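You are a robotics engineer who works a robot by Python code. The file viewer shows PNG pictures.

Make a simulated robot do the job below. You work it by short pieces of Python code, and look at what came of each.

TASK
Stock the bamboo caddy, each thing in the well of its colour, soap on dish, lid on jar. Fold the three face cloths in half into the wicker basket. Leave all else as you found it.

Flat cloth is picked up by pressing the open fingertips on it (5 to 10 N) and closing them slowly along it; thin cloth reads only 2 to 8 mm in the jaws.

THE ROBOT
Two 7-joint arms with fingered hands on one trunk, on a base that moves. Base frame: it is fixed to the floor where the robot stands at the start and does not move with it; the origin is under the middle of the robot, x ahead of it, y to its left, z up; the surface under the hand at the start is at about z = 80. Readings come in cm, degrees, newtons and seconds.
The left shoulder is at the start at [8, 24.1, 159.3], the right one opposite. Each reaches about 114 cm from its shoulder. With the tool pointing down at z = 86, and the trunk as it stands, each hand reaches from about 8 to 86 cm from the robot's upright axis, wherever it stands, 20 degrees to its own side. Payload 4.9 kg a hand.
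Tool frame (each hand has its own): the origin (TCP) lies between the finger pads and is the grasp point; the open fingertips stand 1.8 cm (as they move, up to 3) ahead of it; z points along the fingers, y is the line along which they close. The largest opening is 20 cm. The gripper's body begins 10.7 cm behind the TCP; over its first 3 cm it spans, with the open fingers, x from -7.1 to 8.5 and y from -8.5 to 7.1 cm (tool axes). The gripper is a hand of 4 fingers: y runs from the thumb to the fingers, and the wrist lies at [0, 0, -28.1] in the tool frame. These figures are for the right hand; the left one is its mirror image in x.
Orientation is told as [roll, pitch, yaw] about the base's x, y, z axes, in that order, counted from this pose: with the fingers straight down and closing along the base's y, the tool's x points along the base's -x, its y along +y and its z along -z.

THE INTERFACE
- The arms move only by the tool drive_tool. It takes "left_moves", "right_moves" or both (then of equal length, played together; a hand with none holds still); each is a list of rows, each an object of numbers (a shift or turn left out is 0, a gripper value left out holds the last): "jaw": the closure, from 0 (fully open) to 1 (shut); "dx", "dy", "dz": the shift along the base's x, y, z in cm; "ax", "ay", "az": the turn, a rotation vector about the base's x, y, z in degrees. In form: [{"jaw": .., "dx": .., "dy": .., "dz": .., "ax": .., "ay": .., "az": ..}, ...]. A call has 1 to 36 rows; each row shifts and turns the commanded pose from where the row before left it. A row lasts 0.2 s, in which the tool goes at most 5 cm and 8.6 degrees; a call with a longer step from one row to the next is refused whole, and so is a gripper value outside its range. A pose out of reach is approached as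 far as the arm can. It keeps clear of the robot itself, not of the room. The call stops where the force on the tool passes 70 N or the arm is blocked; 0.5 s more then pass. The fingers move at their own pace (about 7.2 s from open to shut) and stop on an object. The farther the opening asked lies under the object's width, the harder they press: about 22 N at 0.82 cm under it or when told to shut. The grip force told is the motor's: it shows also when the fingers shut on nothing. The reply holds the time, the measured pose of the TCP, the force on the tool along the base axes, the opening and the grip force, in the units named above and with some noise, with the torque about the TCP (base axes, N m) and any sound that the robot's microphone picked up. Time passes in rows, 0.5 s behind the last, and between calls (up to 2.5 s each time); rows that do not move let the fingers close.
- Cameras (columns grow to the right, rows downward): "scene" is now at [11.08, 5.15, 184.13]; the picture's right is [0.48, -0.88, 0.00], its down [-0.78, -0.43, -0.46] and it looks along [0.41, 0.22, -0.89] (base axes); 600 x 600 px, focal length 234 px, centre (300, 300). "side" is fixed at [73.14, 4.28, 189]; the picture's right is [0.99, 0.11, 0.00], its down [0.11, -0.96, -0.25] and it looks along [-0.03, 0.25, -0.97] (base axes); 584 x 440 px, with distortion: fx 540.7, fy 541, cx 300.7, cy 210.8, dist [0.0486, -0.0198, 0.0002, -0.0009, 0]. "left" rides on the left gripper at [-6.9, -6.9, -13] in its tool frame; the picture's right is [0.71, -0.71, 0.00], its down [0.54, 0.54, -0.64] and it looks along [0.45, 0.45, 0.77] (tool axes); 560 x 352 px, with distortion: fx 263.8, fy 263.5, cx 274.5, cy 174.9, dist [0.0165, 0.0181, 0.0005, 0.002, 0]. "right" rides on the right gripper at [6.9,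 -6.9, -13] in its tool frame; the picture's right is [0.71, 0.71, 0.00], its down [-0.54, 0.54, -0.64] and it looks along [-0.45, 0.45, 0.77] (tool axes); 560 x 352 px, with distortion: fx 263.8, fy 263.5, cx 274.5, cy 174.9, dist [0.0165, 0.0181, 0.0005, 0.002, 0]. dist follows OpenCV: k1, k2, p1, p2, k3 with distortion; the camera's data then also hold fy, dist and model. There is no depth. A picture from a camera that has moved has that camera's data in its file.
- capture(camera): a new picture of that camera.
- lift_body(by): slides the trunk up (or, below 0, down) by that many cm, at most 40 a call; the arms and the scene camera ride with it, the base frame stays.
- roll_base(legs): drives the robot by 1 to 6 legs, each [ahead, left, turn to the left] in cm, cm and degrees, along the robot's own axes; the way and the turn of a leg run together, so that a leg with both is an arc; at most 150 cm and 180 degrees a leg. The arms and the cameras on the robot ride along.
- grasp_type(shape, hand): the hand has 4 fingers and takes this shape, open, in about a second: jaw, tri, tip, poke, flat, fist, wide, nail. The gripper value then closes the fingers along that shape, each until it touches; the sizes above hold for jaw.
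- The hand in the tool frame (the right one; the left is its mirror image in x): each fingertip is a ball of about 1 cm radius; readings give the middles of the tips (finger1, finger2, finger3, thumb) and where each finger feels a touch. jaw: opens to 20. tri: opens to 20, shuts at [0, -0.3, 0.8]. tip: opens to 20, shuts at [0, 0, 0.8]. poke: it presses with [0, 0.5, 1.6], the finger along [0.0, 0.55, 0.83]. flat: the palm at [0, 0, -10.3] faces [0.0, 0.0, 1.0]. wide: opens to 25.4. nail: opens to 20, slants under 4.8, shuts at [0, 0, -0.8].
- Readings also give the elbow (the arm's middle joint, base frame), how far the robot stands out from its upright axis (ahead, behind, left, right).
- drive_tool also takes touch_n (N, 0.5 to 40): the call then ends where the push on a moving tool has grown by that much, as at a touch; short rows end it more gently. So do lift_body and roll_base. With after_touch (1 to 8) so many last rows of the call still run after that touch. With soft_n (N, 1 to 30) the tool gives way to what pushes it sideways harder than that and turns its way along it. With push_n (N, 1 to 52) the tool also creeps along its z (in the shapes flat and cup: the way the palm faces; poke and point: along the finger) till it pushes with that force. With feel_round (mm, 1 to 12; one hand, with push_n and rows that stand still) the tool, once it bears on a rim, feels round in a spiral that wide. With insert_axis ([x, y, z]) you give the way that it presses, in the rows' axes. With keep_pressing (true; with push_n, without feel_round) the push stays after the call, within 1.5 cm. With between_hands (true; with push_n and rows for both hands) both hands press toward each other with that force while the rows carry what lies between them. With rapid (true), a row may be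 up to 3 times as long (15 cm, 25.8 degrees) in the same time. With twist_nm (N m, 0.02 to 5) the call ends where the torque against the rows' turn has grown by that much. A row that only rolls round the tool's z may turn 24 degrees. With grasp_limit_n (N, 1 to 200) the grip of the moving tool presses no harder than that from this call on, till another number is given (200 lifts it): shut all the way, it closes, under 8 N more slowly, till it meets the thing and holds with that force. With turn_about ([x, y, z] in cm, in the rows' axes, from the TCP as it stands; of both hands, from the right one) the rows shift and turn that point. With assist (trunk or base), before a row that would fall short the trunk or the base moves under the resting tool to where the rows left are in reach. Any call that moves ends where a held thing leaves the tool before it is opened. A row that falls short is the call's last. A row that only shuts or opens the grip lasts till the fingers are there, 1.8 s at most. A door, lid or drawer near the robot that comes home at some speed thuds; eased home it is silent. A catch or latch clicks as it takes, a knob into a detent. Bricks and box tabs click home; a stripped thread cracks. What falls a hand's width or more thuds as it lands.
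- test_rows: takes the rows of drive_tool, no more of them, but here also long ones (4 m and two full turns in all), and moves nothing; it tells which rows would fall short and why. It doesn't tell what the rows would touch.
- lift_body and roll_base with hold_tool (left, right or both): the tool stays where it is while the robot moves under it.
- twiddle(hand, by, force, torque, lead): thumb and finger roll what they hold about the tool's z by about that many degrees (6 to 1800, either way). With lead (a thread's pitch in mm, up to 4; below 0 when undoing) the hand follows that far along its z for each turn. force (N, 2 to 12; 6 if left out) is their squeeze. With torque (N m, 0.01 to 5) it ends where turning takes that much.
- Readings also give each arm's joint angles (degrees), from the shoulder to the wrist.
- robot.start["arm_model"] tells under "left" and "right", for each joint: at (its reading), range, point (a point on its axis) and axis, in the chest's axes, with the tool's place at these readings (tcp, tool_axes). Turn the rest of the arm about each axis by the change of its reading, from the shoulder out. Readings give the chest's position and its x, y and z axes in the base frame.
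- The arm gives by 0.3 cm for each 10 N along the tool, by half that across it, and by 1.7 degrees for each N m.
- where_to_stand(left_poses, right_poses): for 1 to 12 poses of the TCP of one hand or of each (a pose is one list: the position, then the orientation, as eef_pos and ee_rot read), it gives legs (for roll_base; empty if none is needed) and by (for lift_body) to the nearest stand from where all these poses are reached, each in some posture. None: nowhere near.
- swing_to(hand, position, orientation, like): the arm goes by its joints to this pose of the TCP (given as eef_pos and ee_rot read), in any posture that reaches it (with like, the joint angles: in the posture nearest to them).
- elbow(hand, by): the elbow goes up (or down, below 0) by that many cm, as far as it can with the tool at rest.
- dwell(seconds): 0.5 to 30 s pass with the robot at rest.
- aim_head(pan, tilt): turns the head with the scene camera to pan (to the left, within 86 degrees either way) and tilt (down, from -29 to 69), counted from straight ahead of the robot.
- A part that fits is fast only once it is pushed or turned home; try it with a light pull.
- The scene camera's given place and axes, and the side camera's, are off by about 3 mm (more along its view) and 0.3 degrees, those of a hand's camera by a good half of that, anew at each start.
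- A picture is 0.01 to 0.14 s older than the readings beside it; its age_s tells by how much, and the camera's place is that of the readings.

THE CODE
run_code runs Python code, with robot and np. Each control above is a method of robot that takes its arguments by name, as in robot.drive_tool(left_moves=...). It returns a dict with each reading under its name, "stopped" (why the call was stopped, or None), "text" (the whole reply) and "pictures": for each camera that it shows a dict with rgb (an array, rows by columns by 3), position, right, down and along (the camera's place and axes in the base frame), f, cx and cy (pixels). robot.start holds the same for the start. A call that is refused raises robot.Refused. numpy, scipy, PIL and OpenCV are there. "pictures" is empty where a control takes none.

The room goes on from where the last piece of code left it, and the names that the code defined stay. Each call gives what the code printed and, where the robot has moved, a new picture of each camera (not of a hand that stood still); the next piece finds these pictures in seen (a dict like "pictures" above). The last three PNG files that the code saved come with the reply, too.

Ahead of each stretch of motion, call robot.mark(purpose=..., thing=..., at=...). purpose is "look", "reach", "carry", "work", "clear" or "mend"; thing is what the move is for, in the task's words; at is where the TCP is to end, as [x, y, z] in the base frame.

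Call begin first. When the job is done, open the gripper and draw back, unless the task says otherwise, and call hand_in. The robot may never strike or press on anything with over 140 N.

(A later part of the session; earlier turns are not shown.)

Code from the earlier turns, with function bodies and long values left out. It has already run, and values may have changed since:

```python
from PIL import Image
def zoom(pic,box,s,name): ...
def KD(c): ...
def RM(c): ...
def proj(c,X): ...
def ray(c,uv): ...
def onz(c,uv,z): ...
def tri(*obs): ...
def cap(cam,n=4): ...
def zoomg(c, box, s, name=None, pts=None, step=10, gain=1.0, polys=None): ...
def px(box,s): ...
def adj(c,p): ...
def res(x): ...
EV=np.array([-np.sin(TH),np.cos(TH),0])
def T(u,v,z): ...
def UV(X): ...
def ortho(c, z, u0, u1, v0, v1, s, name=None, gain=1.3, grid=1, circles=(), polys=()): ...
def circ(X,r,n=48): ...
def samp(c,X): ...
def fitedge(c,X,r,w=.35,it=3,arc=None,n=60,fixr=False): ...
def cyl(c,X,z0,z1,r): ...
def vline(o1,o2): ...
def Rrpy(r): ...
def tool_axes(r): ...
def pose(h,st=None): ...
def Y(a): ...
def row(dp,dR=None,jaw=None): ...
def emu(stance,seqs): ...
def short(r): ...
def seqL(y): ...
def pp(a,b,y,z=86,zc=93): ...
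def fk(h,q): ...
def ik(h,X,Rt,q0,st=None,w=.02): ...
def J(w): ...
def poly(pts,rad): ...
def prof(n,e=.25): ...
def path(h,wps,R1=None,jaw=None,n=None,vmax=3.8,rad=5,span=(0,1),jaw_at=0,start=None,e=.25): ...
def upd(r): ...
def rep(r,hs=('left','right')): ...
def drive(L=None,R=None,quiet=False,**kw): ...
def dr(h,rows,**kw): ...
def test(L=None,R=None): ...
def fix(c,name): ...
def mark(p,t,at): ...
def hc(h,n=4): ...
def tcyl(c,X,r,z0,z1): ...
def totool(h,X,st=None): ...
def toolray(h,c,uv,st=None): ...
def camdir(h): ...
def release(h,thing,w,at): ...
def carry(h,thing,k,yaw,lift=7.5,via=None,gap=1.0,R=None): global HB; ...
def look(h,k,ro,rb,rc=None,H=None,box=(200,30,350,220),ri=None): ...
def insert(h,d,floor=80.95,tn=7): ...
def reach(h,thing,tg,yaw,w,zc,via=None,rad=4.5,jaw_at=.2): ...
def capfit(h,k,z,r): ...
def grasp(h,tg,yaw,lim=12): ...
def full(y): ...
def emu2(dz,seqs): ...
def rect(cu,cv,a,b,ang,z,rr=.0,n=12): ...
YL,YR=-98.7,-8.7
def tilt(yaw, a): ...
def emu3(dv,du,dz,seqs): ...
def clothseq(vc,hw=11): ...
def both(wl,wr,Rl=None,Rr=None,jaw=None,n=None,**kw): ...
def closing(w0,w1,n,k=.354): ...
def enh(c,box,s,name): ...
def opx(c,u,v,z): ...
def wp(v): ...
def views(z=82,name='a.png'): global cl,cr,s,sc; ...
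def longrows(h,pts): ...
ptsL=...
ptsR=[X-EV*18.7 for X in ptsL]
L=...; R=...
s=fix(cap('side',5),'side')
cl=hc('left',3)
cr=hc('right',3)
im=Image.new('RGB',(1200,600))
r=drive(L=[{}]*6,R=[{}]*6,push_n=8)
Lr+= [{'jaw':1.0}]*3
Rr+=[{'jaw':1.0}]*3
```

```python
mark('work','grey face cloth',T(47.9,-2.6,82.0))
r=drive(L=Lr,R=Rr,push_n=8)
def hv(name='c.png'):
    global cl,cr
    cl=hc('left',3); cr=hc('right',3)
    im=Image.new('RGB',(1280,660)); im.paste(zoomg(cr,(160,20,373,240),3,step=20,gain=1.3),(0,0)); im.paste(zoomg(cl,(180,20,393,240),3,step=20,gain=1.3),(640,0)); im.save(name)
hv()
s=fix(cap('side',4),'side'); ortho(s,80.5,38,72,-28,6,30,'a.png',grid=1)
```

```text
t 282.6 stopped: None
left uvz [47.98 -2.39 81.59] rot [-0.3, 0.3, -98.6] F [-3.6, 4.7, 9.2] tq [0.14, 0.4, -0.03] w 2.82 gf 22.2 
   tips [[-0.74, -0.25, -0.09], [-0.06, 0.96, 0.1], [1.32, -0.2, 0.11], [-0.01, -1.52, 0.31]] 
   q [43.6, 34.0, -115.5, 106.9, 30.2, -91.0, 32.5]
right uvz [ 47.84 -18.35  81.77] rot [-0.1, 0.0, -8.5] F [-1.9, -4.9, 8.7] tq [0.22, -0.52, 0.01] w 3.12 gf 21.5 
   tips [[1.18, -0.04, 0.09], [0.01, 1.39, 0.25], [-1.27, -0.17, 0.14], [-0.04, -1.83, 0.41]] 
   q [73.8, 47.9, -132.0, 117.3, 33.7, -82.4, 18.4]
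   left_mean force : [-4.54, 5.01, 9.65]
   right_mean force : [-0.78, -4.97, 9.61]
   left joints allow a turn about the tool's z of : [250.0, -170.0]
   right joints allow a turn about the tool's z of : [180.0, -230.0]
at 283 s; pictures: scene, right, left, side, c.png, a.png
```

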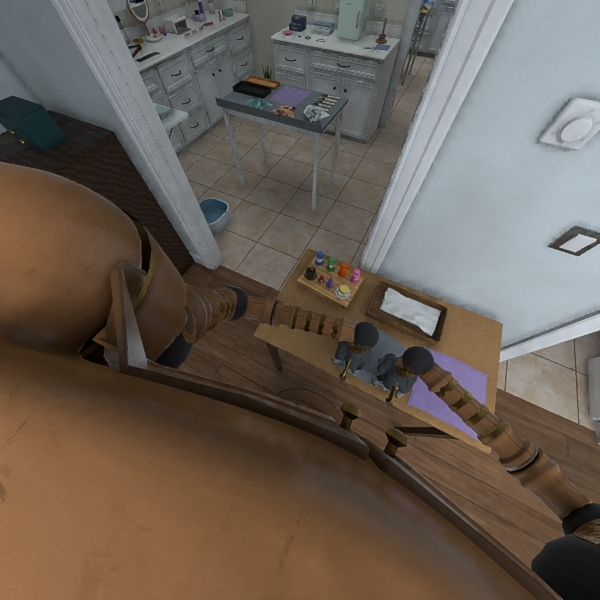

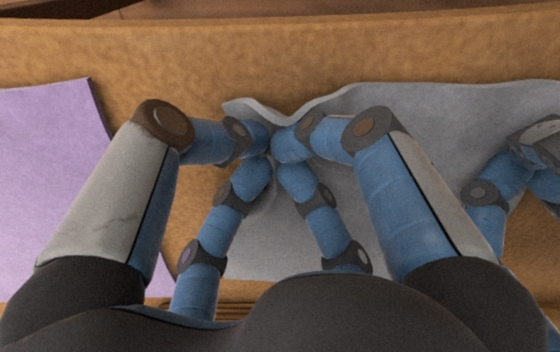

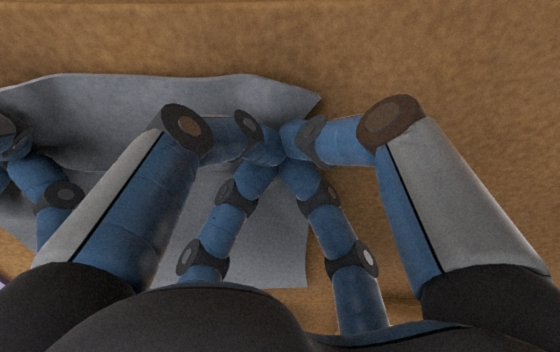

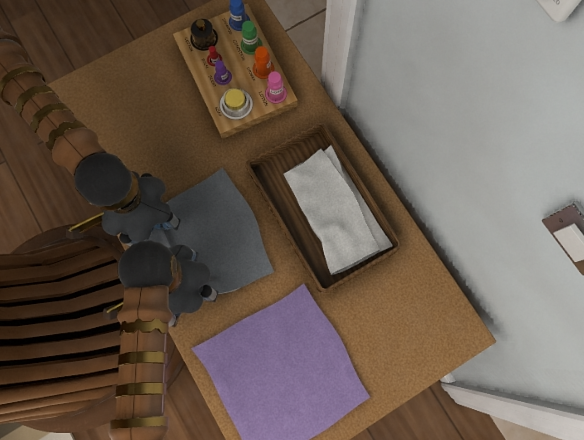

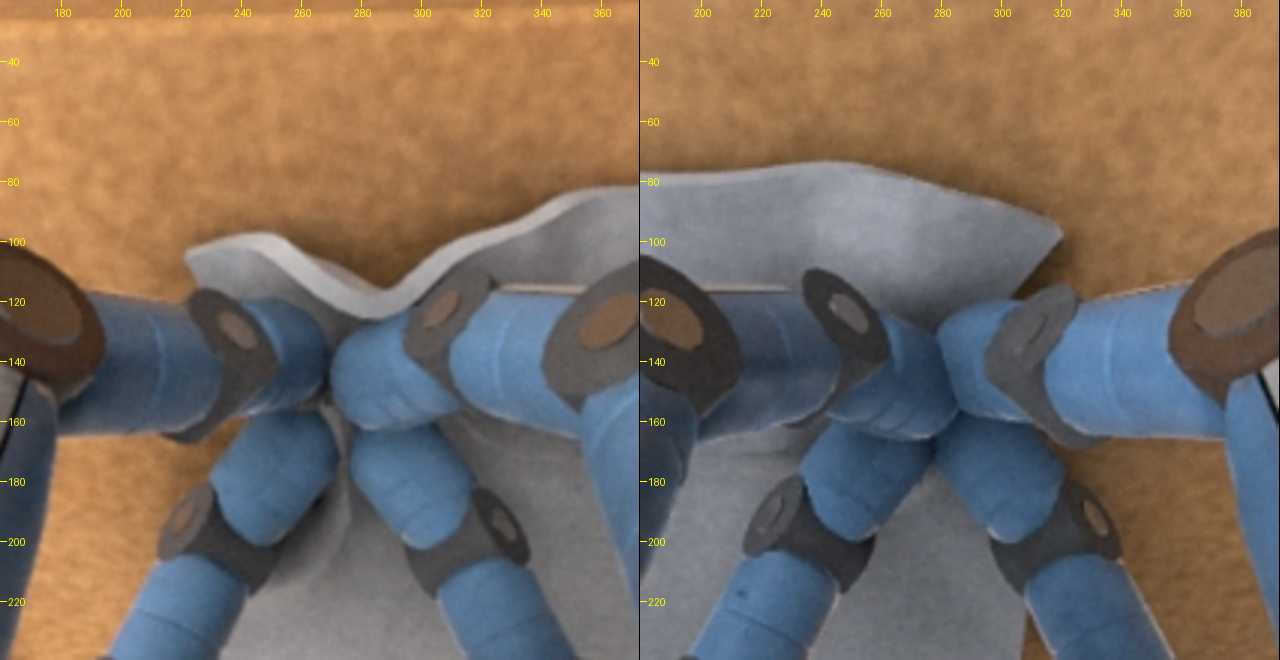

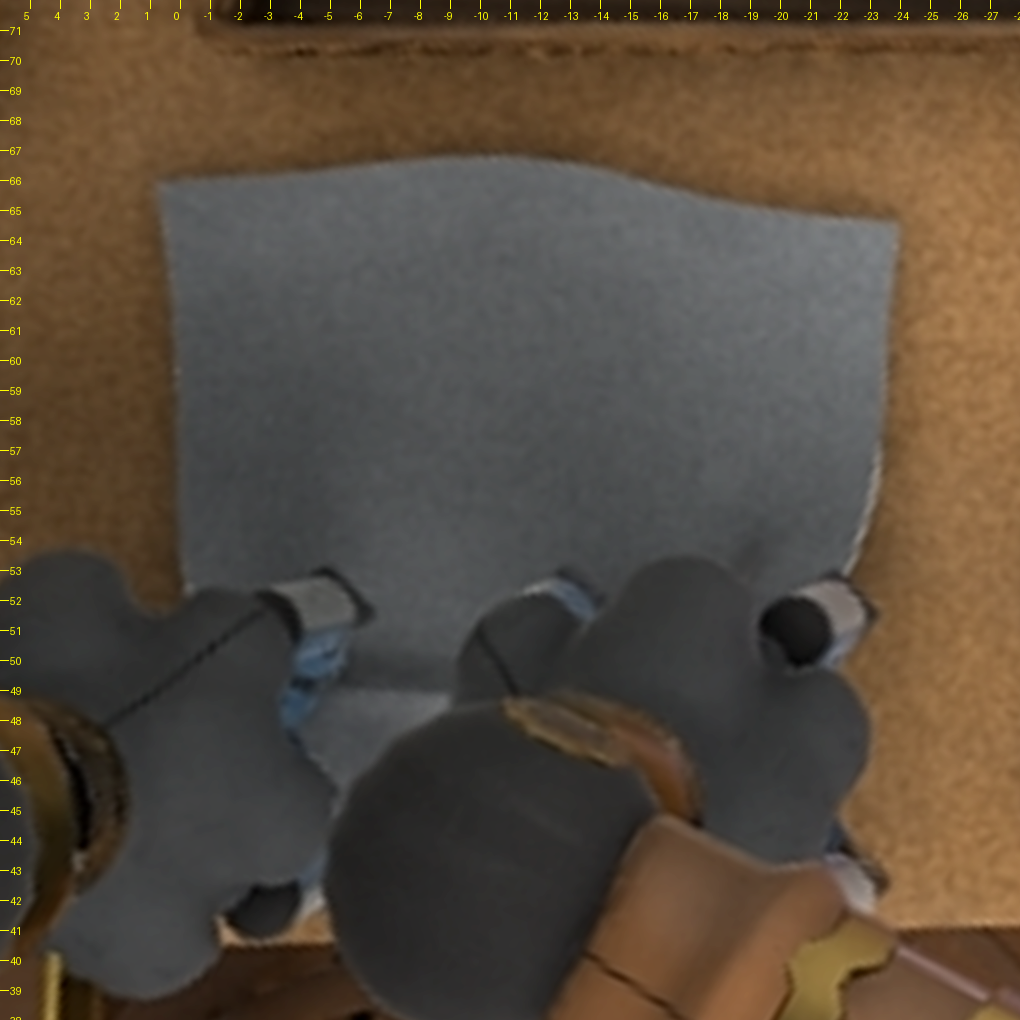

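```python
mark('carry','grey face cloth',T(64,-7,105))
pl,_=pose('left'); pr,_=pose('right')
L=[row([0,0,z]) for z in (.4,.6,.8,1.0,1.0,.8)]; R=[row([0,0,z]) for z in (.4,.6,.8,1.0,1.0,.8)]
r=drive(L=L,R=R)
ok=all(r[h+'_finger_force']>15 and r[h+'_grip_width']>.8 for h in('left','right'))
print(ok)
if ok:
    L,R=both([T(52,-3.8,96),T(58,-6.0,103),T(65,-8.6,105.5)],[T(52,-19.7,96),T(58,-21.9,103),T(65,-24.5,105.5)],Y(YL),Y(YR),n=16,rad=6)
    r=drive(L=L,R=R)
hv()
s=fix(cap('side',4),'side'); sc=fix(cap('scene',6),'scene'); zoomg(sc,(330,260,470,390),7,'b.png',gain=1.3)
zoomg(s,(150,100,400,320),4,'a.png',gain=1.3,step=20)
```

```text
t 284.4 stopped: None
left uvz [47.94 -2.64 85.93] rot [0.0, 0.0, -98.7] F [1.6, 1.1, -0.7] tq [-0.19, 0.21, 0.03] w 2.24 gf 22.0 
   tips [[-0.67, -0.25, -0.03], [-0.01, 1.07, 0.28], [1.17, -0.04, 0.39], [0.01, -1.35, 0.34]] 
   q [43.3, 34.8, -113.2, 112.4, 31.7, -96.0, 33.7]
right uvz [ 47.87 -18.3   86.1 ] rot [0.0, 0.0, -8.5] F [-1.2, 0.7, -1.3] tq [-0.14, -0.29, -0.1] w 2.84 gf 21.7 
   tips [[0.95, 0.03, 0.08], [0.15, 1.39, 0.34], [-1.19, -0.26, 0.15], [-0.06, -1.74, 0.38]] 
   q [73.8, 49.5, -129.6, 122.9, 35.8, -86.8, 19.8]
   left joints allow a turn about the tool's z of : [260.0, -170.0]
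   right joints allow a turn about the tool's z of : [180.0, -230.0]
True
t 288.1 stopped: None
left uvz [ 65.09  -8.59 105.45] rot [-0.1, 0.0, -98.7] F [-0.1, 0.9, -1.4] tq [-0.34, -0.08, -0.02] w 1.8 gf 22.3 
   tips [[-0.67, -0.11, 0.14], [0.05, 1.05, 0.41], [0.88, -0.1, 0.21], [0.05, -1.31, 0.52]] 
   q [18.0, 59.0, -85.3, 103.0, 60.2, -100.6, 36.6]
right uvz [ 65.02 -24.46 105.44] rot [-0.2, 0.0, -8.9] F [-2.6, -0.3, -0.7] tq [0.03, -0.61, -0.01] w 2.82 gf 21.6 
   tips [[0.95, 0.03, 0.08], [0.15, 1.39, 0.34], [-1.26, -0.1, 0.21], [0.0, -1.71, 0.53]] 
   q [60.5, 61.9, -95.6, 118.6, 62.4, -98.7, 11.8]
   left joints allow a turn about the tool's z of : [210.0, -140.0]
   right joints allow a turn about the tool's z of : [170.0, -190.0]
at 289 s; pictures: scene, right, left, side, c.png, b.png, a.png
```

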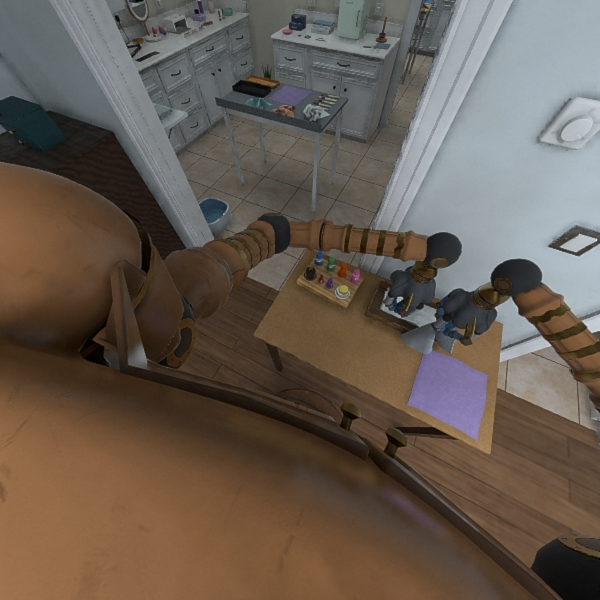

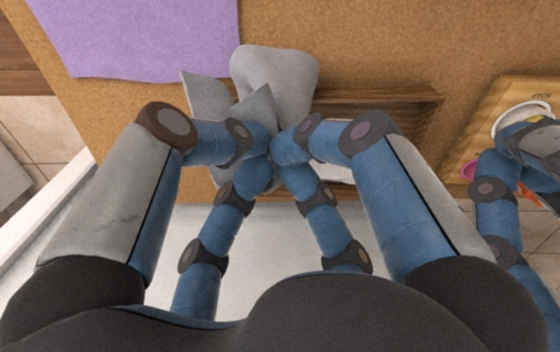

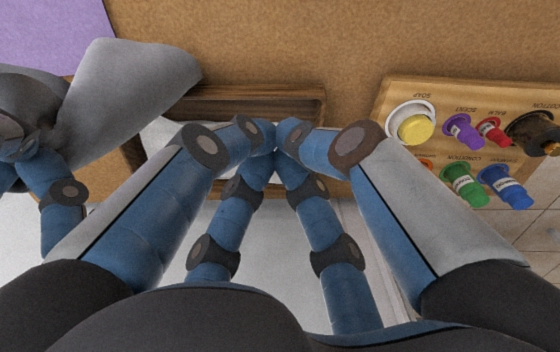

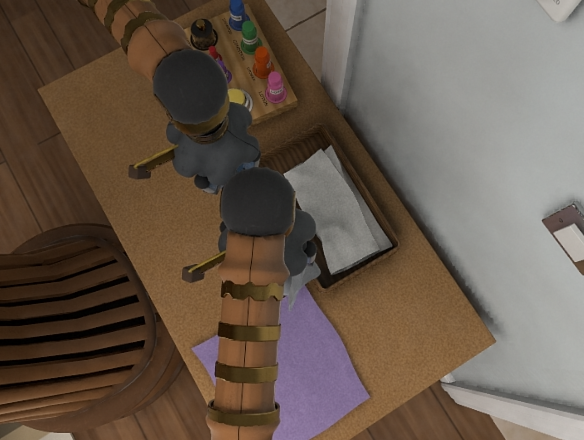

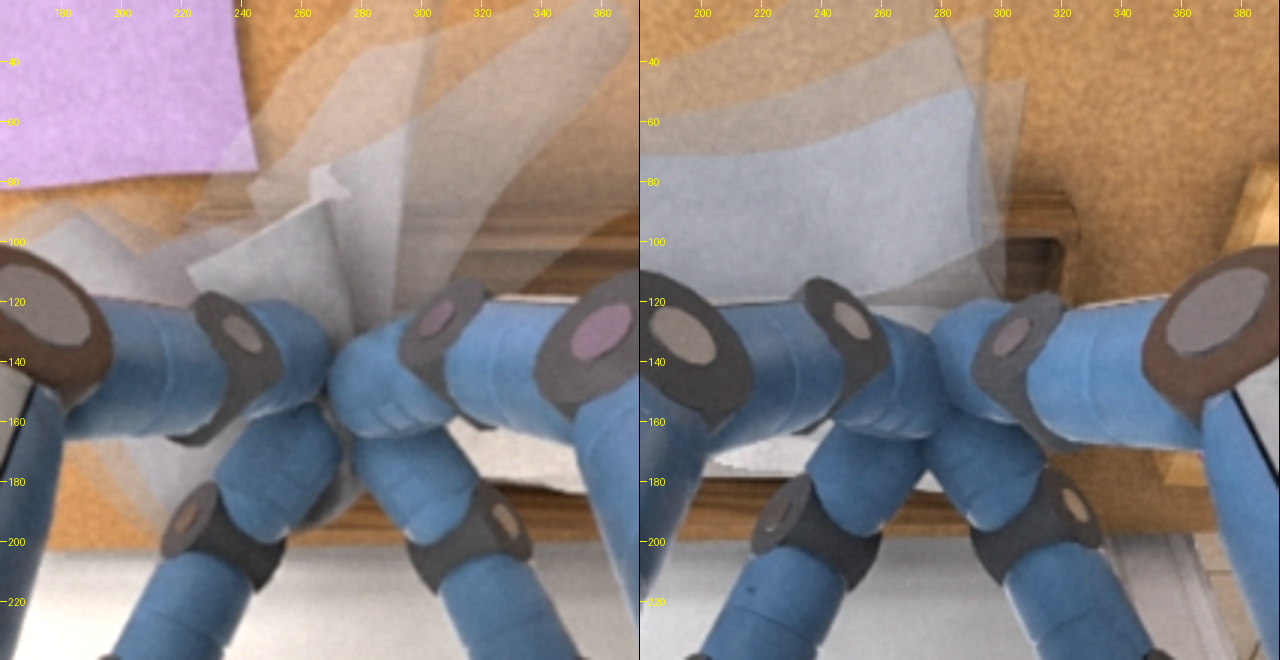

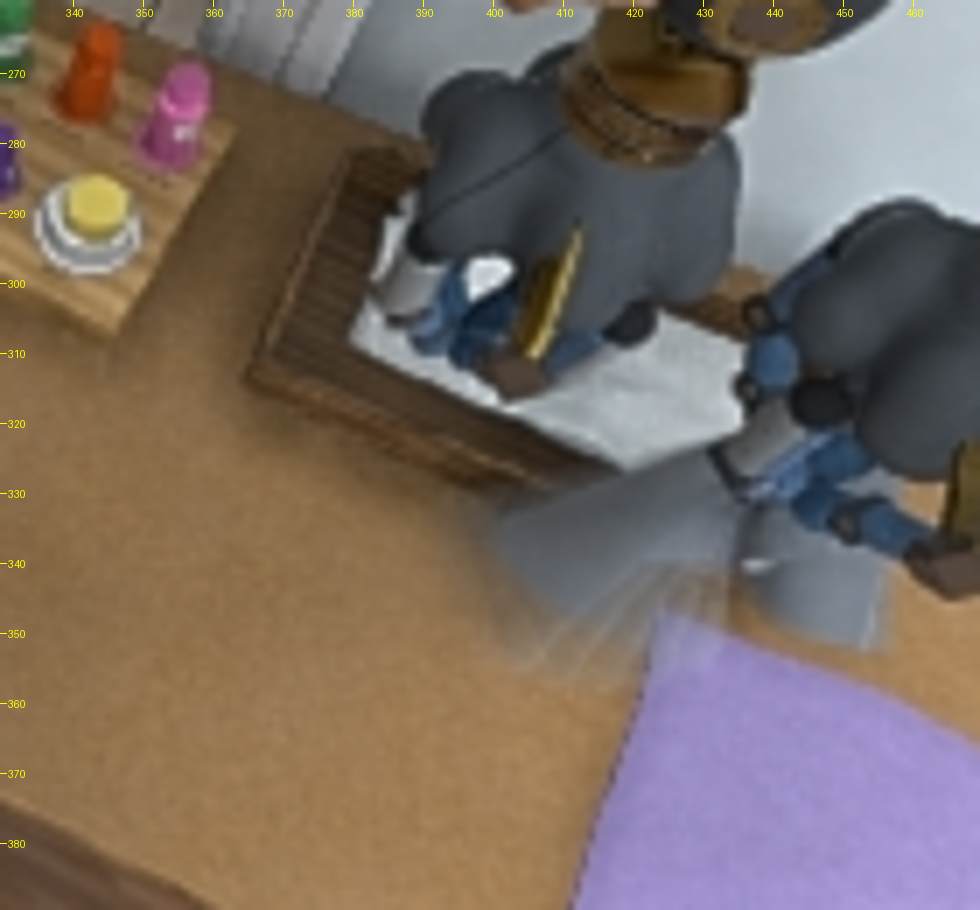

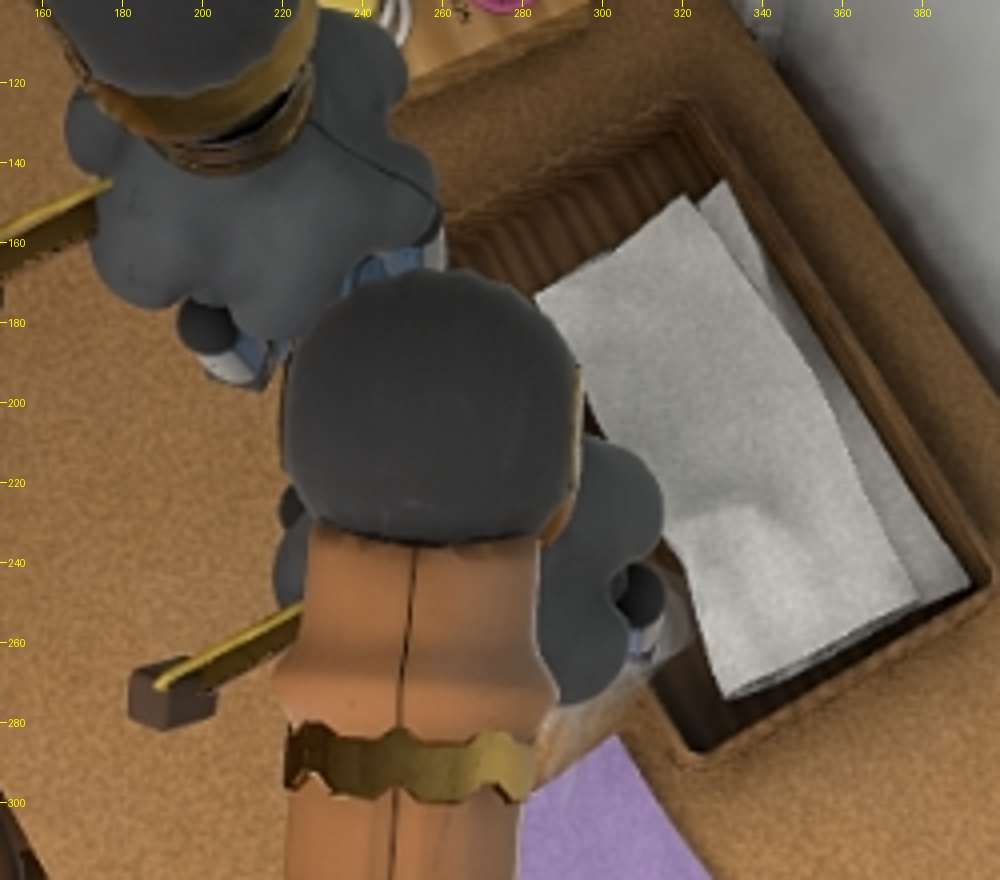

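```python
cl=hc('left',2); cr=hc('right',2)
im=Image.new('RGB',(1120,1408)); im.paste(zoomg(cr,(0,0,560,352),2,step=40,gain=1.2),(0,0)); im.paste(zoomg(cl,(0,0,560,352),2,step=40,gain=1.2),(0,704)); im.save('c.png')
s=fix(cap('side',3),'side'); sc=fix(cap('scene',4),'scene'); zoomg(sc,(370,280,490,390),8,'b.png',gain=1.3)
zoomg(s,(150,100,400,340),4,'a.png',gain=1.3,step=20)
```

```text
at 293 s; pictures: c.png, b.png, a.png
```

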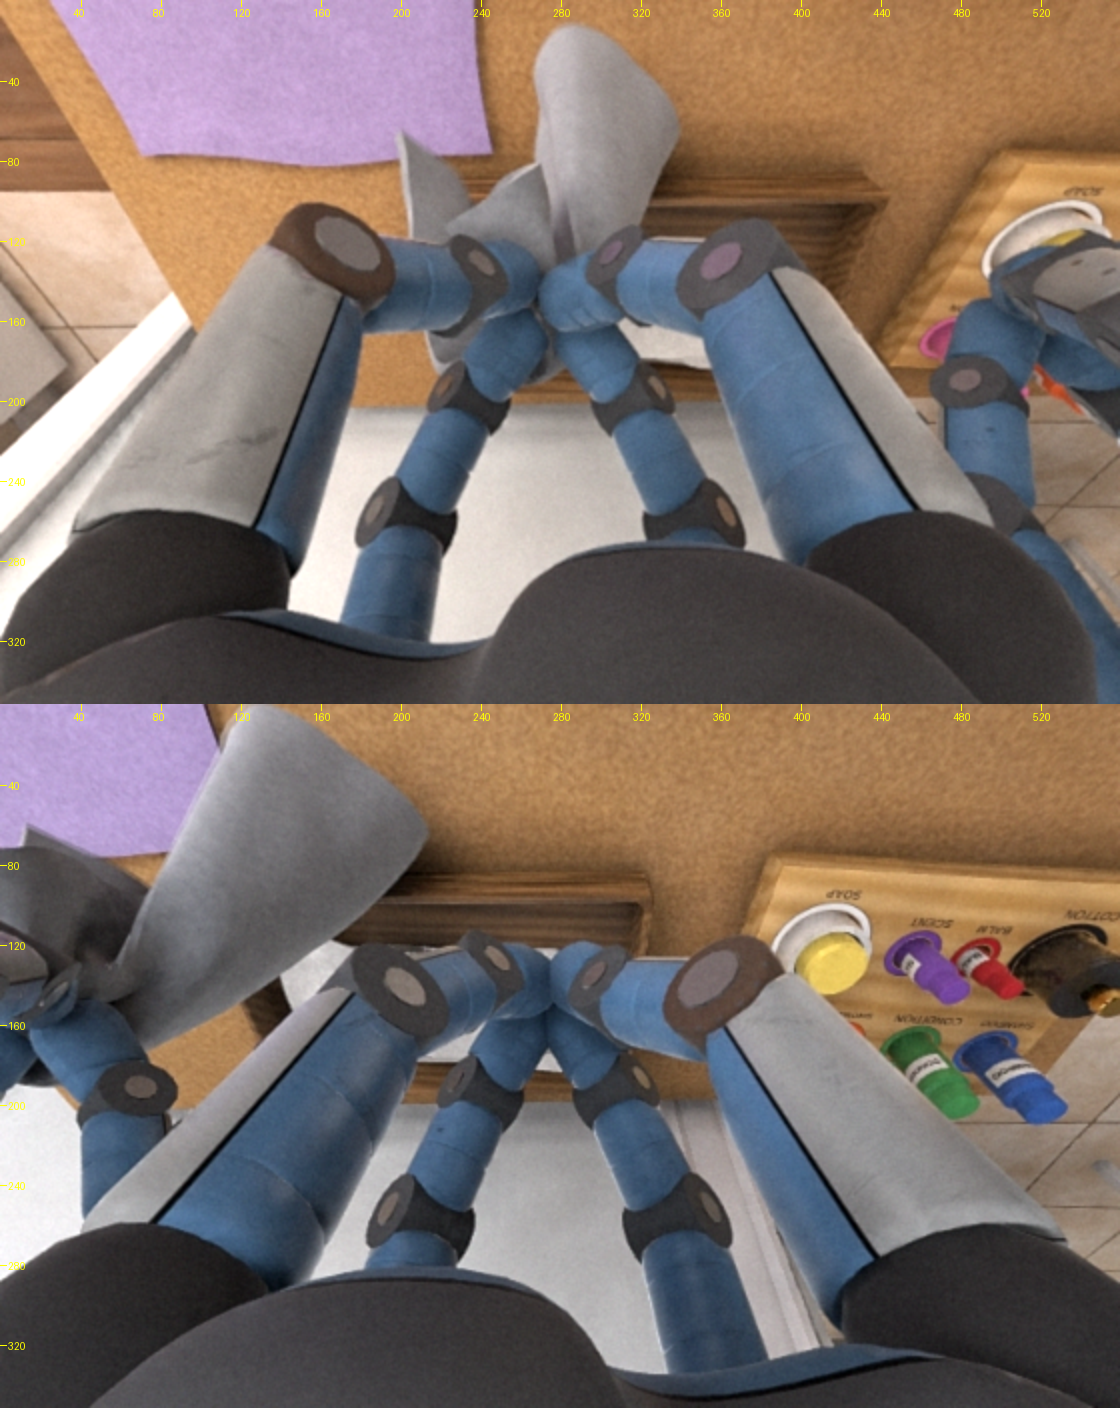

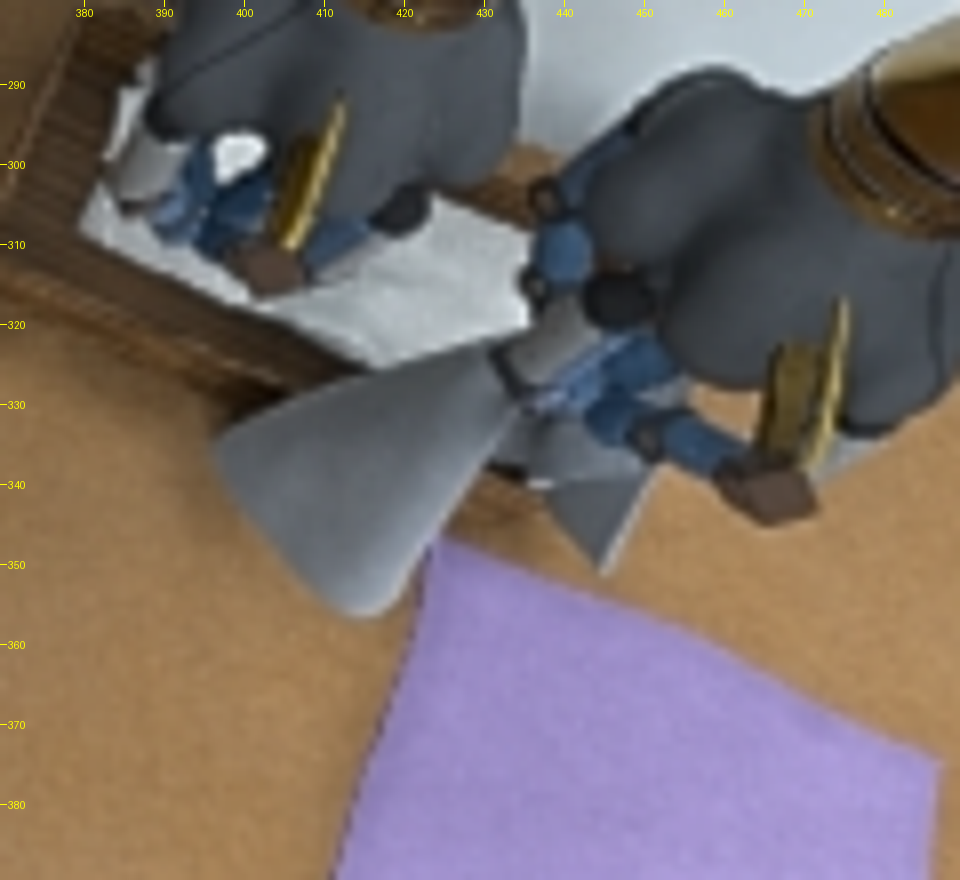

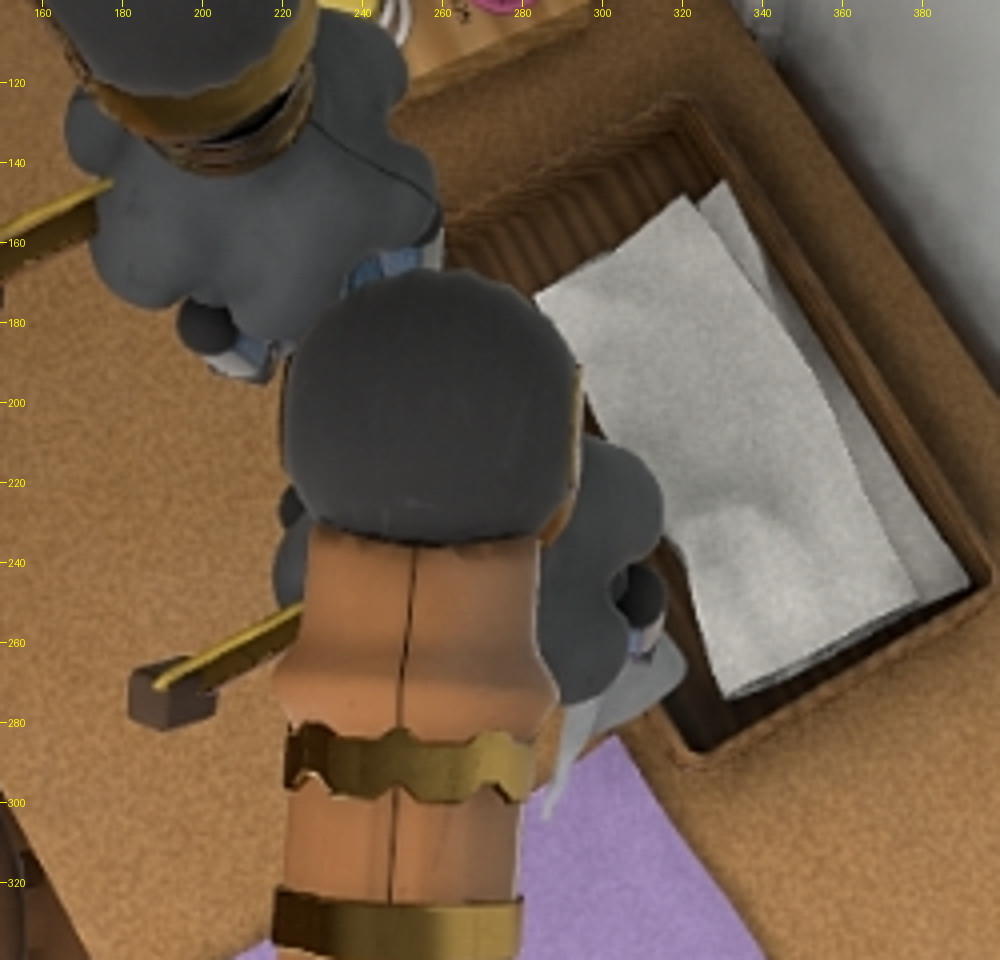

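```python
def t3(*o):
    X,e=tri(*o); print(UV(X).round(1),e)
t3((cr,(200,65)),(s,(286,304)),(sc,(445,351)))
t3((cr,(200,65)),(cl,(14,62)))
t3((cr,(338,65)),(cl,(213,65)),(sc,(396.5,336)))
t3((cr,(288,13)),(sc,(415,356.5)))
t3((cr,(214,165)),(s,(321,265)))
t3((cr,(268,82)),(sc,(438,340)))
```

```text
[ 63.3 -31.8  93.2] [array([-2. ,  1.6]), array([-0.3, -0.4]), array([-0.4,  0.2])]
[ 63.1 -31.4  94. ] [array([0.3, 2.3]), array([-1. , -2.4])]
[ 66.2 -16.8  83.6] [array([-1.3, -0.4]), array([-1.4, -2.8]), array([-0.3, -1.2])]
[ 59.1 -23.9  88.9] [array([-5.3, -7.4]), array([-0.8, -2.1])]
[ 71.2 -30.1  98.4] [array([5. , 2.8]), array([-0.1,  3.3])]
[ 61.  -25.1 102.8] [array([-1.5, -2.7]), array([-0.1, -0.6])]
at 293 s; pictures: none, as the robot has not moved
```

```python
mark('mend','grey face cloth',T(56,-3,107.5))
L,R=both([T(56,4,106),T(48,17,104)],[T(60,-18,108),T(56,-3,107.5)],Y(YL),Y(YR),n=14,rad=8)
for x in L: x['jaw']=J(9)
print(test(L,R))
r=drive(L=L,R=R)
robot.dwell(seconds=1.5)
cl=hc('left',2); cr=hc('right',2)
im=Image.new('RGB',(1120,1408)); im.paste(zoomg(cr,(0,0,560,352),2,step=40,gain=1.2),(0,0)); im.paste(zoomg(cl,(0,0,560,352),2,step=40,gain=1.2),(0,704)); im.save('c.png')
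s=fix(cap('side',3),'side'); sc=fix(cap('scene',4),'scene'); zoomg(sc,(310,270,430,380),8,'b.png',gain=1.3)
zoomg(s,(60,40,310,280),4,'a.png',gain=1.3,step=20)
```

```text
ok
t 297.4 stopped: None
left uvz [ 47.98  17.04 103.88] rot [0.0, 0.0, -98.7] F [1.1, -0.9, -2.3] tq [0.05, 0.13, 0.07] w 9.09 gf 0.1 
   tips [[-5.47, 0.0, 0.82], [0.02, 5.55, 0.78], [5.5, 0.03, 0.68], [-0.05, -5.48, 0.82]] 
   q [62.0, 66.9, -114.8, 141.2, 56.6, -93.7, 39.1]
right uvz [ 55.99  -3.02 107.49] rot [0.1, 0.1, -8.5] F [0.0, -0.1, 1.1] tq [0.02, -0.05, 0.0] w 2.79 gf 22.2 
   tips [[0.95, 0.03, 0.08], [0.15, 1.39, 0.34], [-1.26, -0.1, 0.21], [0.0, -1.71, 0.53]] 
   q [34.6, 66.5, -98.6, 125.4, 65.8, -96.7, 45.1]
   left joints allow a turn about the tool's z of : [250.0, -150.0]
   right joints allow a turn about the tool's z of : [130.0, -230.0]
at 300 s; pictures: scene, right, left, side, c.png, b.png, a.png
```

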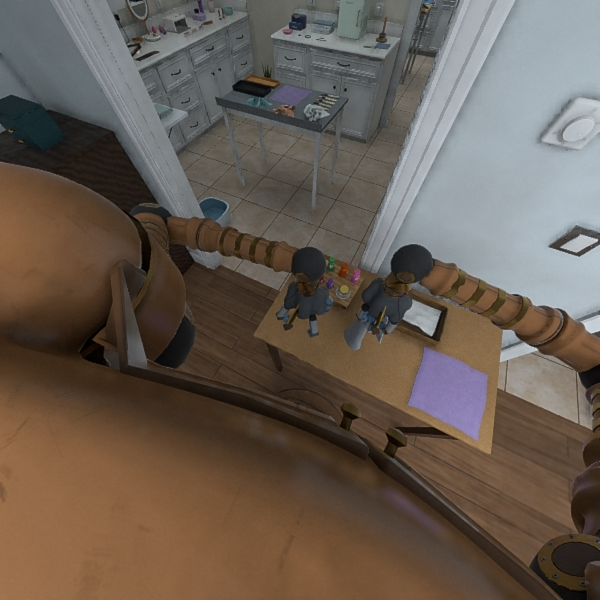

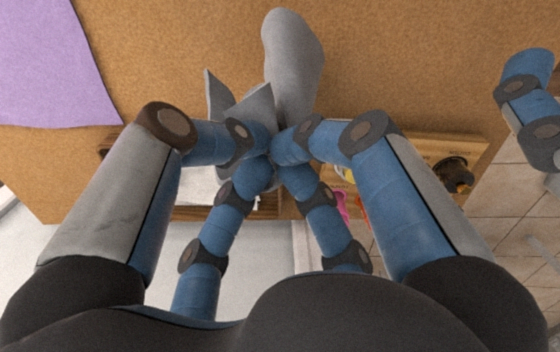

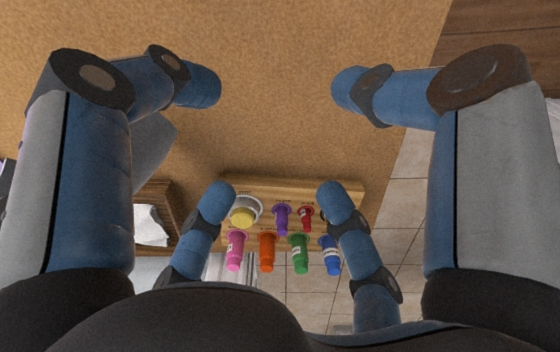

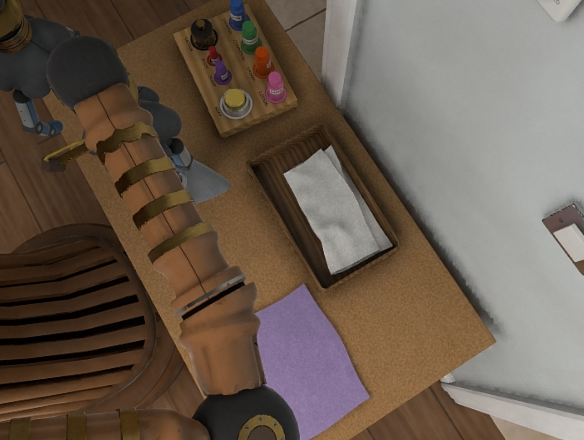

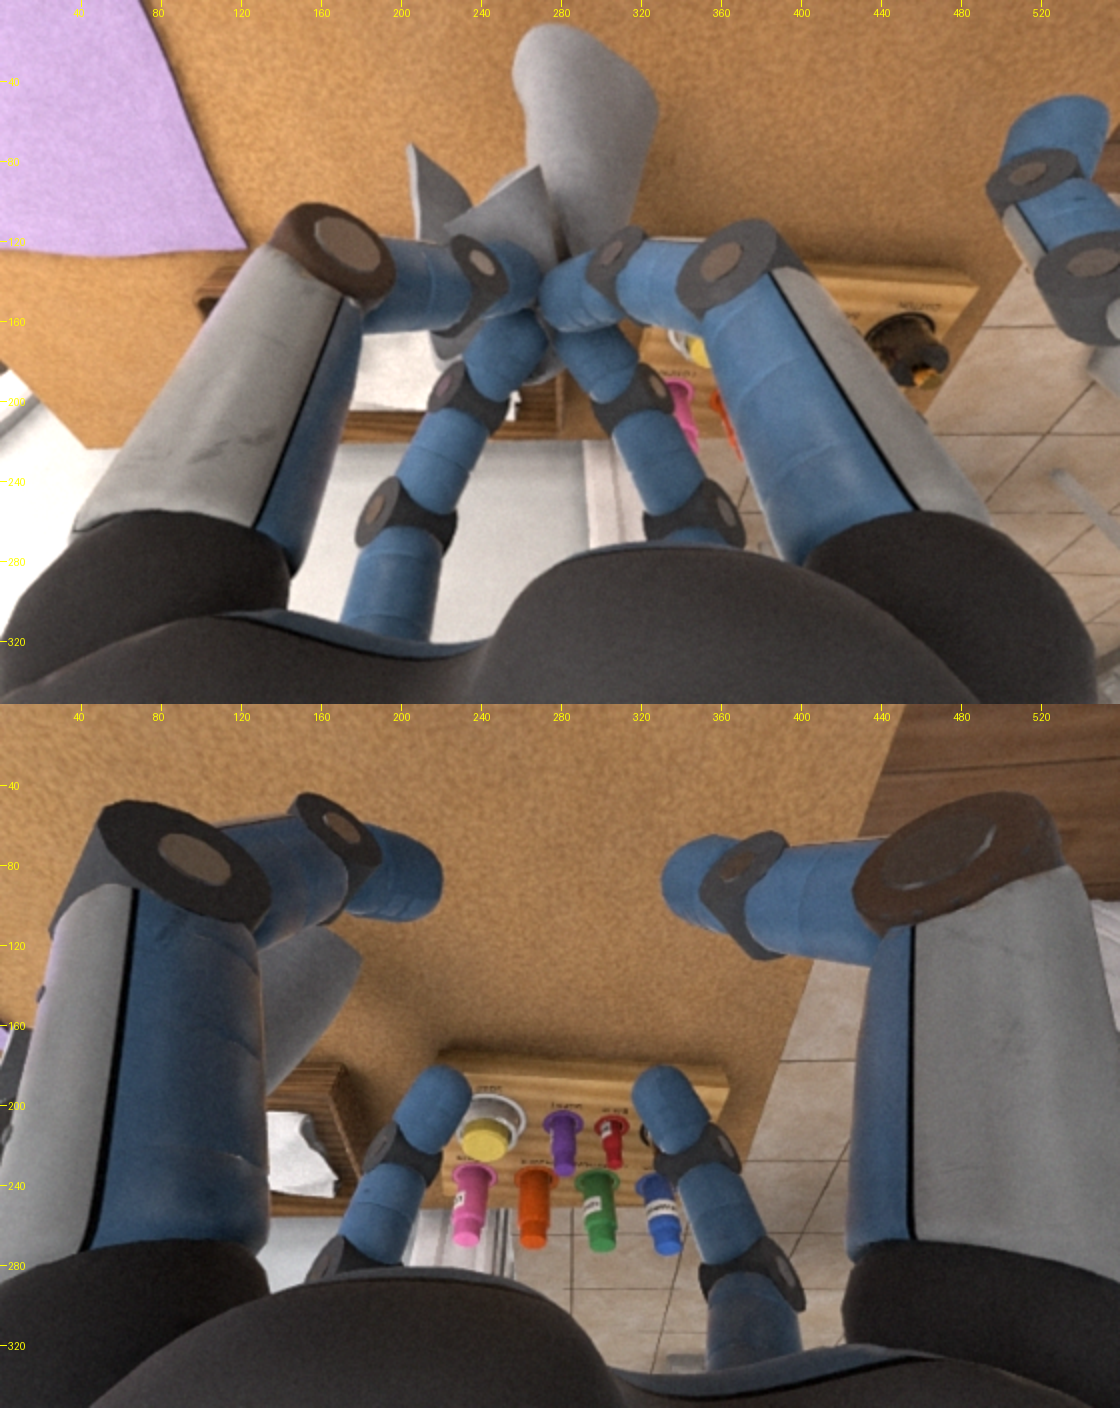

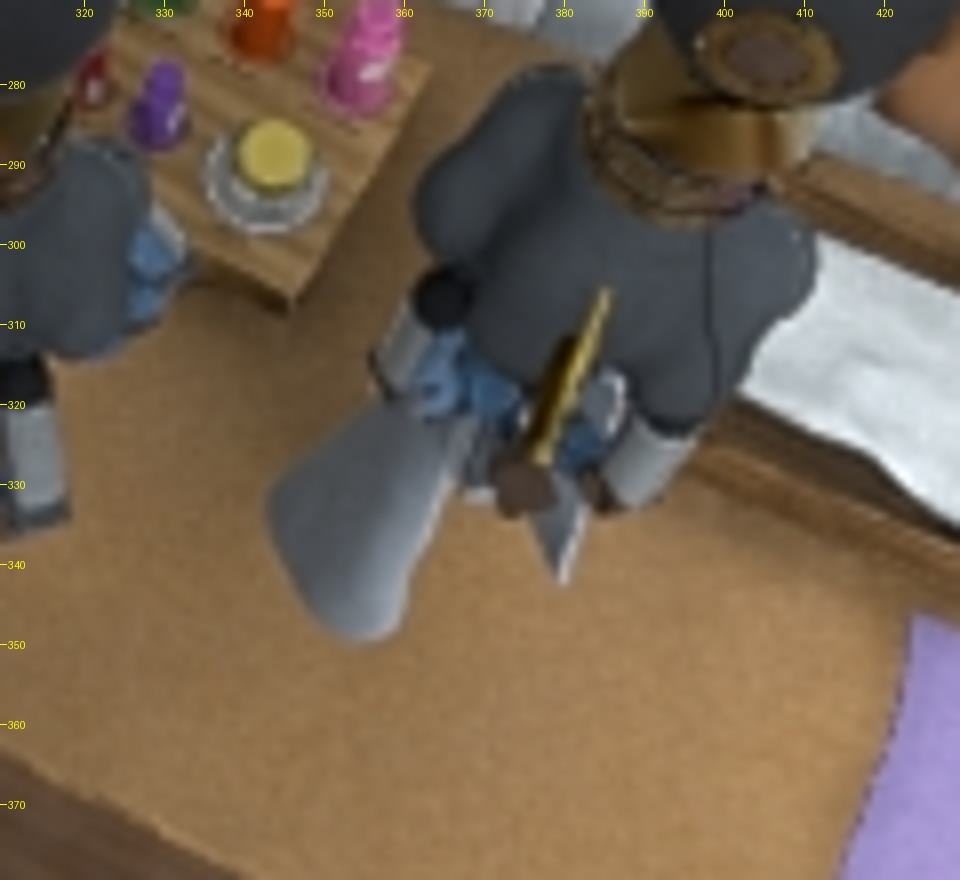

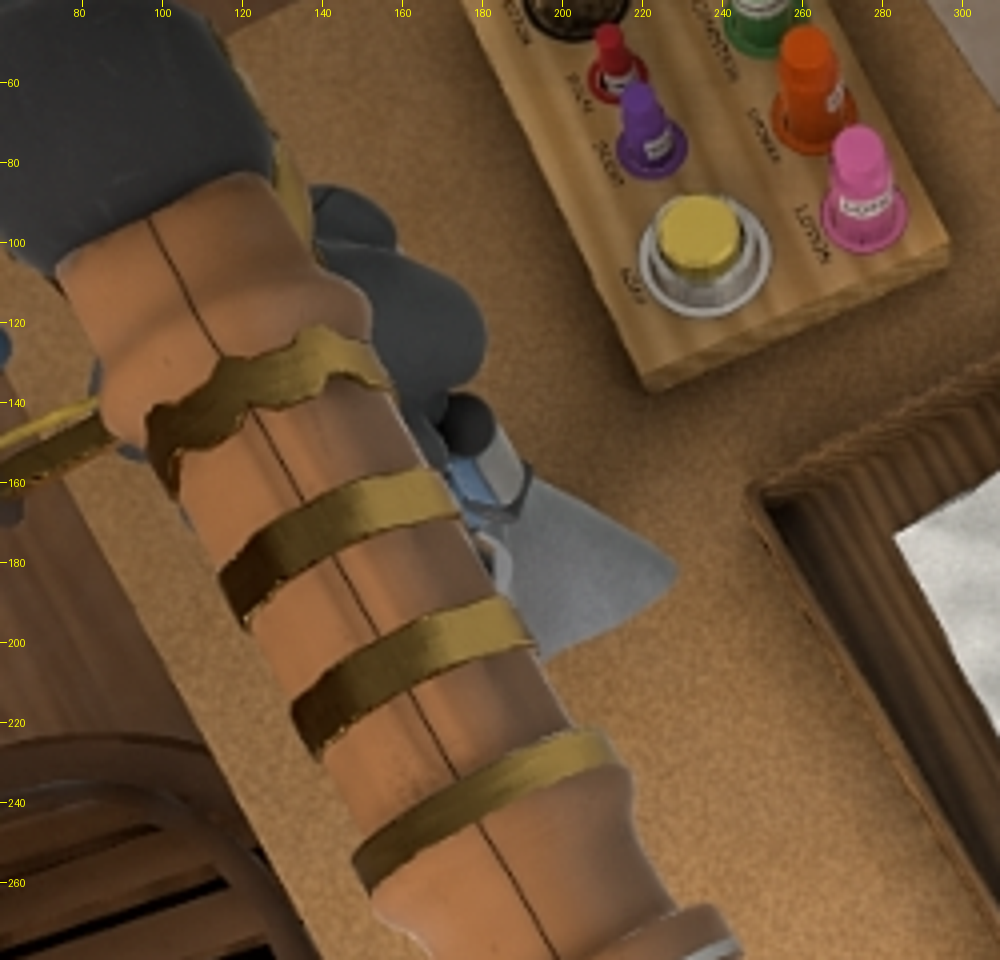

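```python
mark('mend','grey face cloth',T(51,-19,94))
R=path('right',[T(54.5,-10,103),T(52.5,-16,98),T(51,-19.5,93.5)],n=14,rad=5)
r=drive(R=R)
def tv():
    global s,sc,cl,cr
    cl=hc('left',2); cr=hc('right',2)
    im=Image.new('RGB',(1120,1408)); im.paste(zoomg(cr,(0,0,560,352),2,step=40,gain=1.2),(0,0)); im.paste(zoomg(cl,(0,0,560,352),2,step=40,gain=1.2),(0,704)); im.save('c.png')
    s=fix(cap('side',3),'side'); sc=fix(cap('scene',4),'scene'); ortho(sc,80.5,36,72,-32,8,24,'b.png',grid=2)
    ortho(s,80.5,36,72,-32,8,24,'a.png',grid=2)
tv()
```

```text
t 303.9 stopped: None
right uvz [ 50.97 -19.58  93.52] rot [0.1, 0.1, -8.5] F [-0.9, 1.8, -0.1] tq [-0.3, -0.16, -0.06] w 2.79 gf 21.8 
   tips [[0.95, 0.03, 0.08], [0.15, 1.39, 0.34], [-1.19, -0.23, 0.15], [0.0, -1.71, 0.53]] 
   q [62.0, 66.1, -124.0, 128.1, 49.9, -81.0, 30.7]
   right joints allow a turn about the tool's z of : [190.0, -230.0]
at 304 s; pictures: scene, right, side, c.png, b.png, a.png
```

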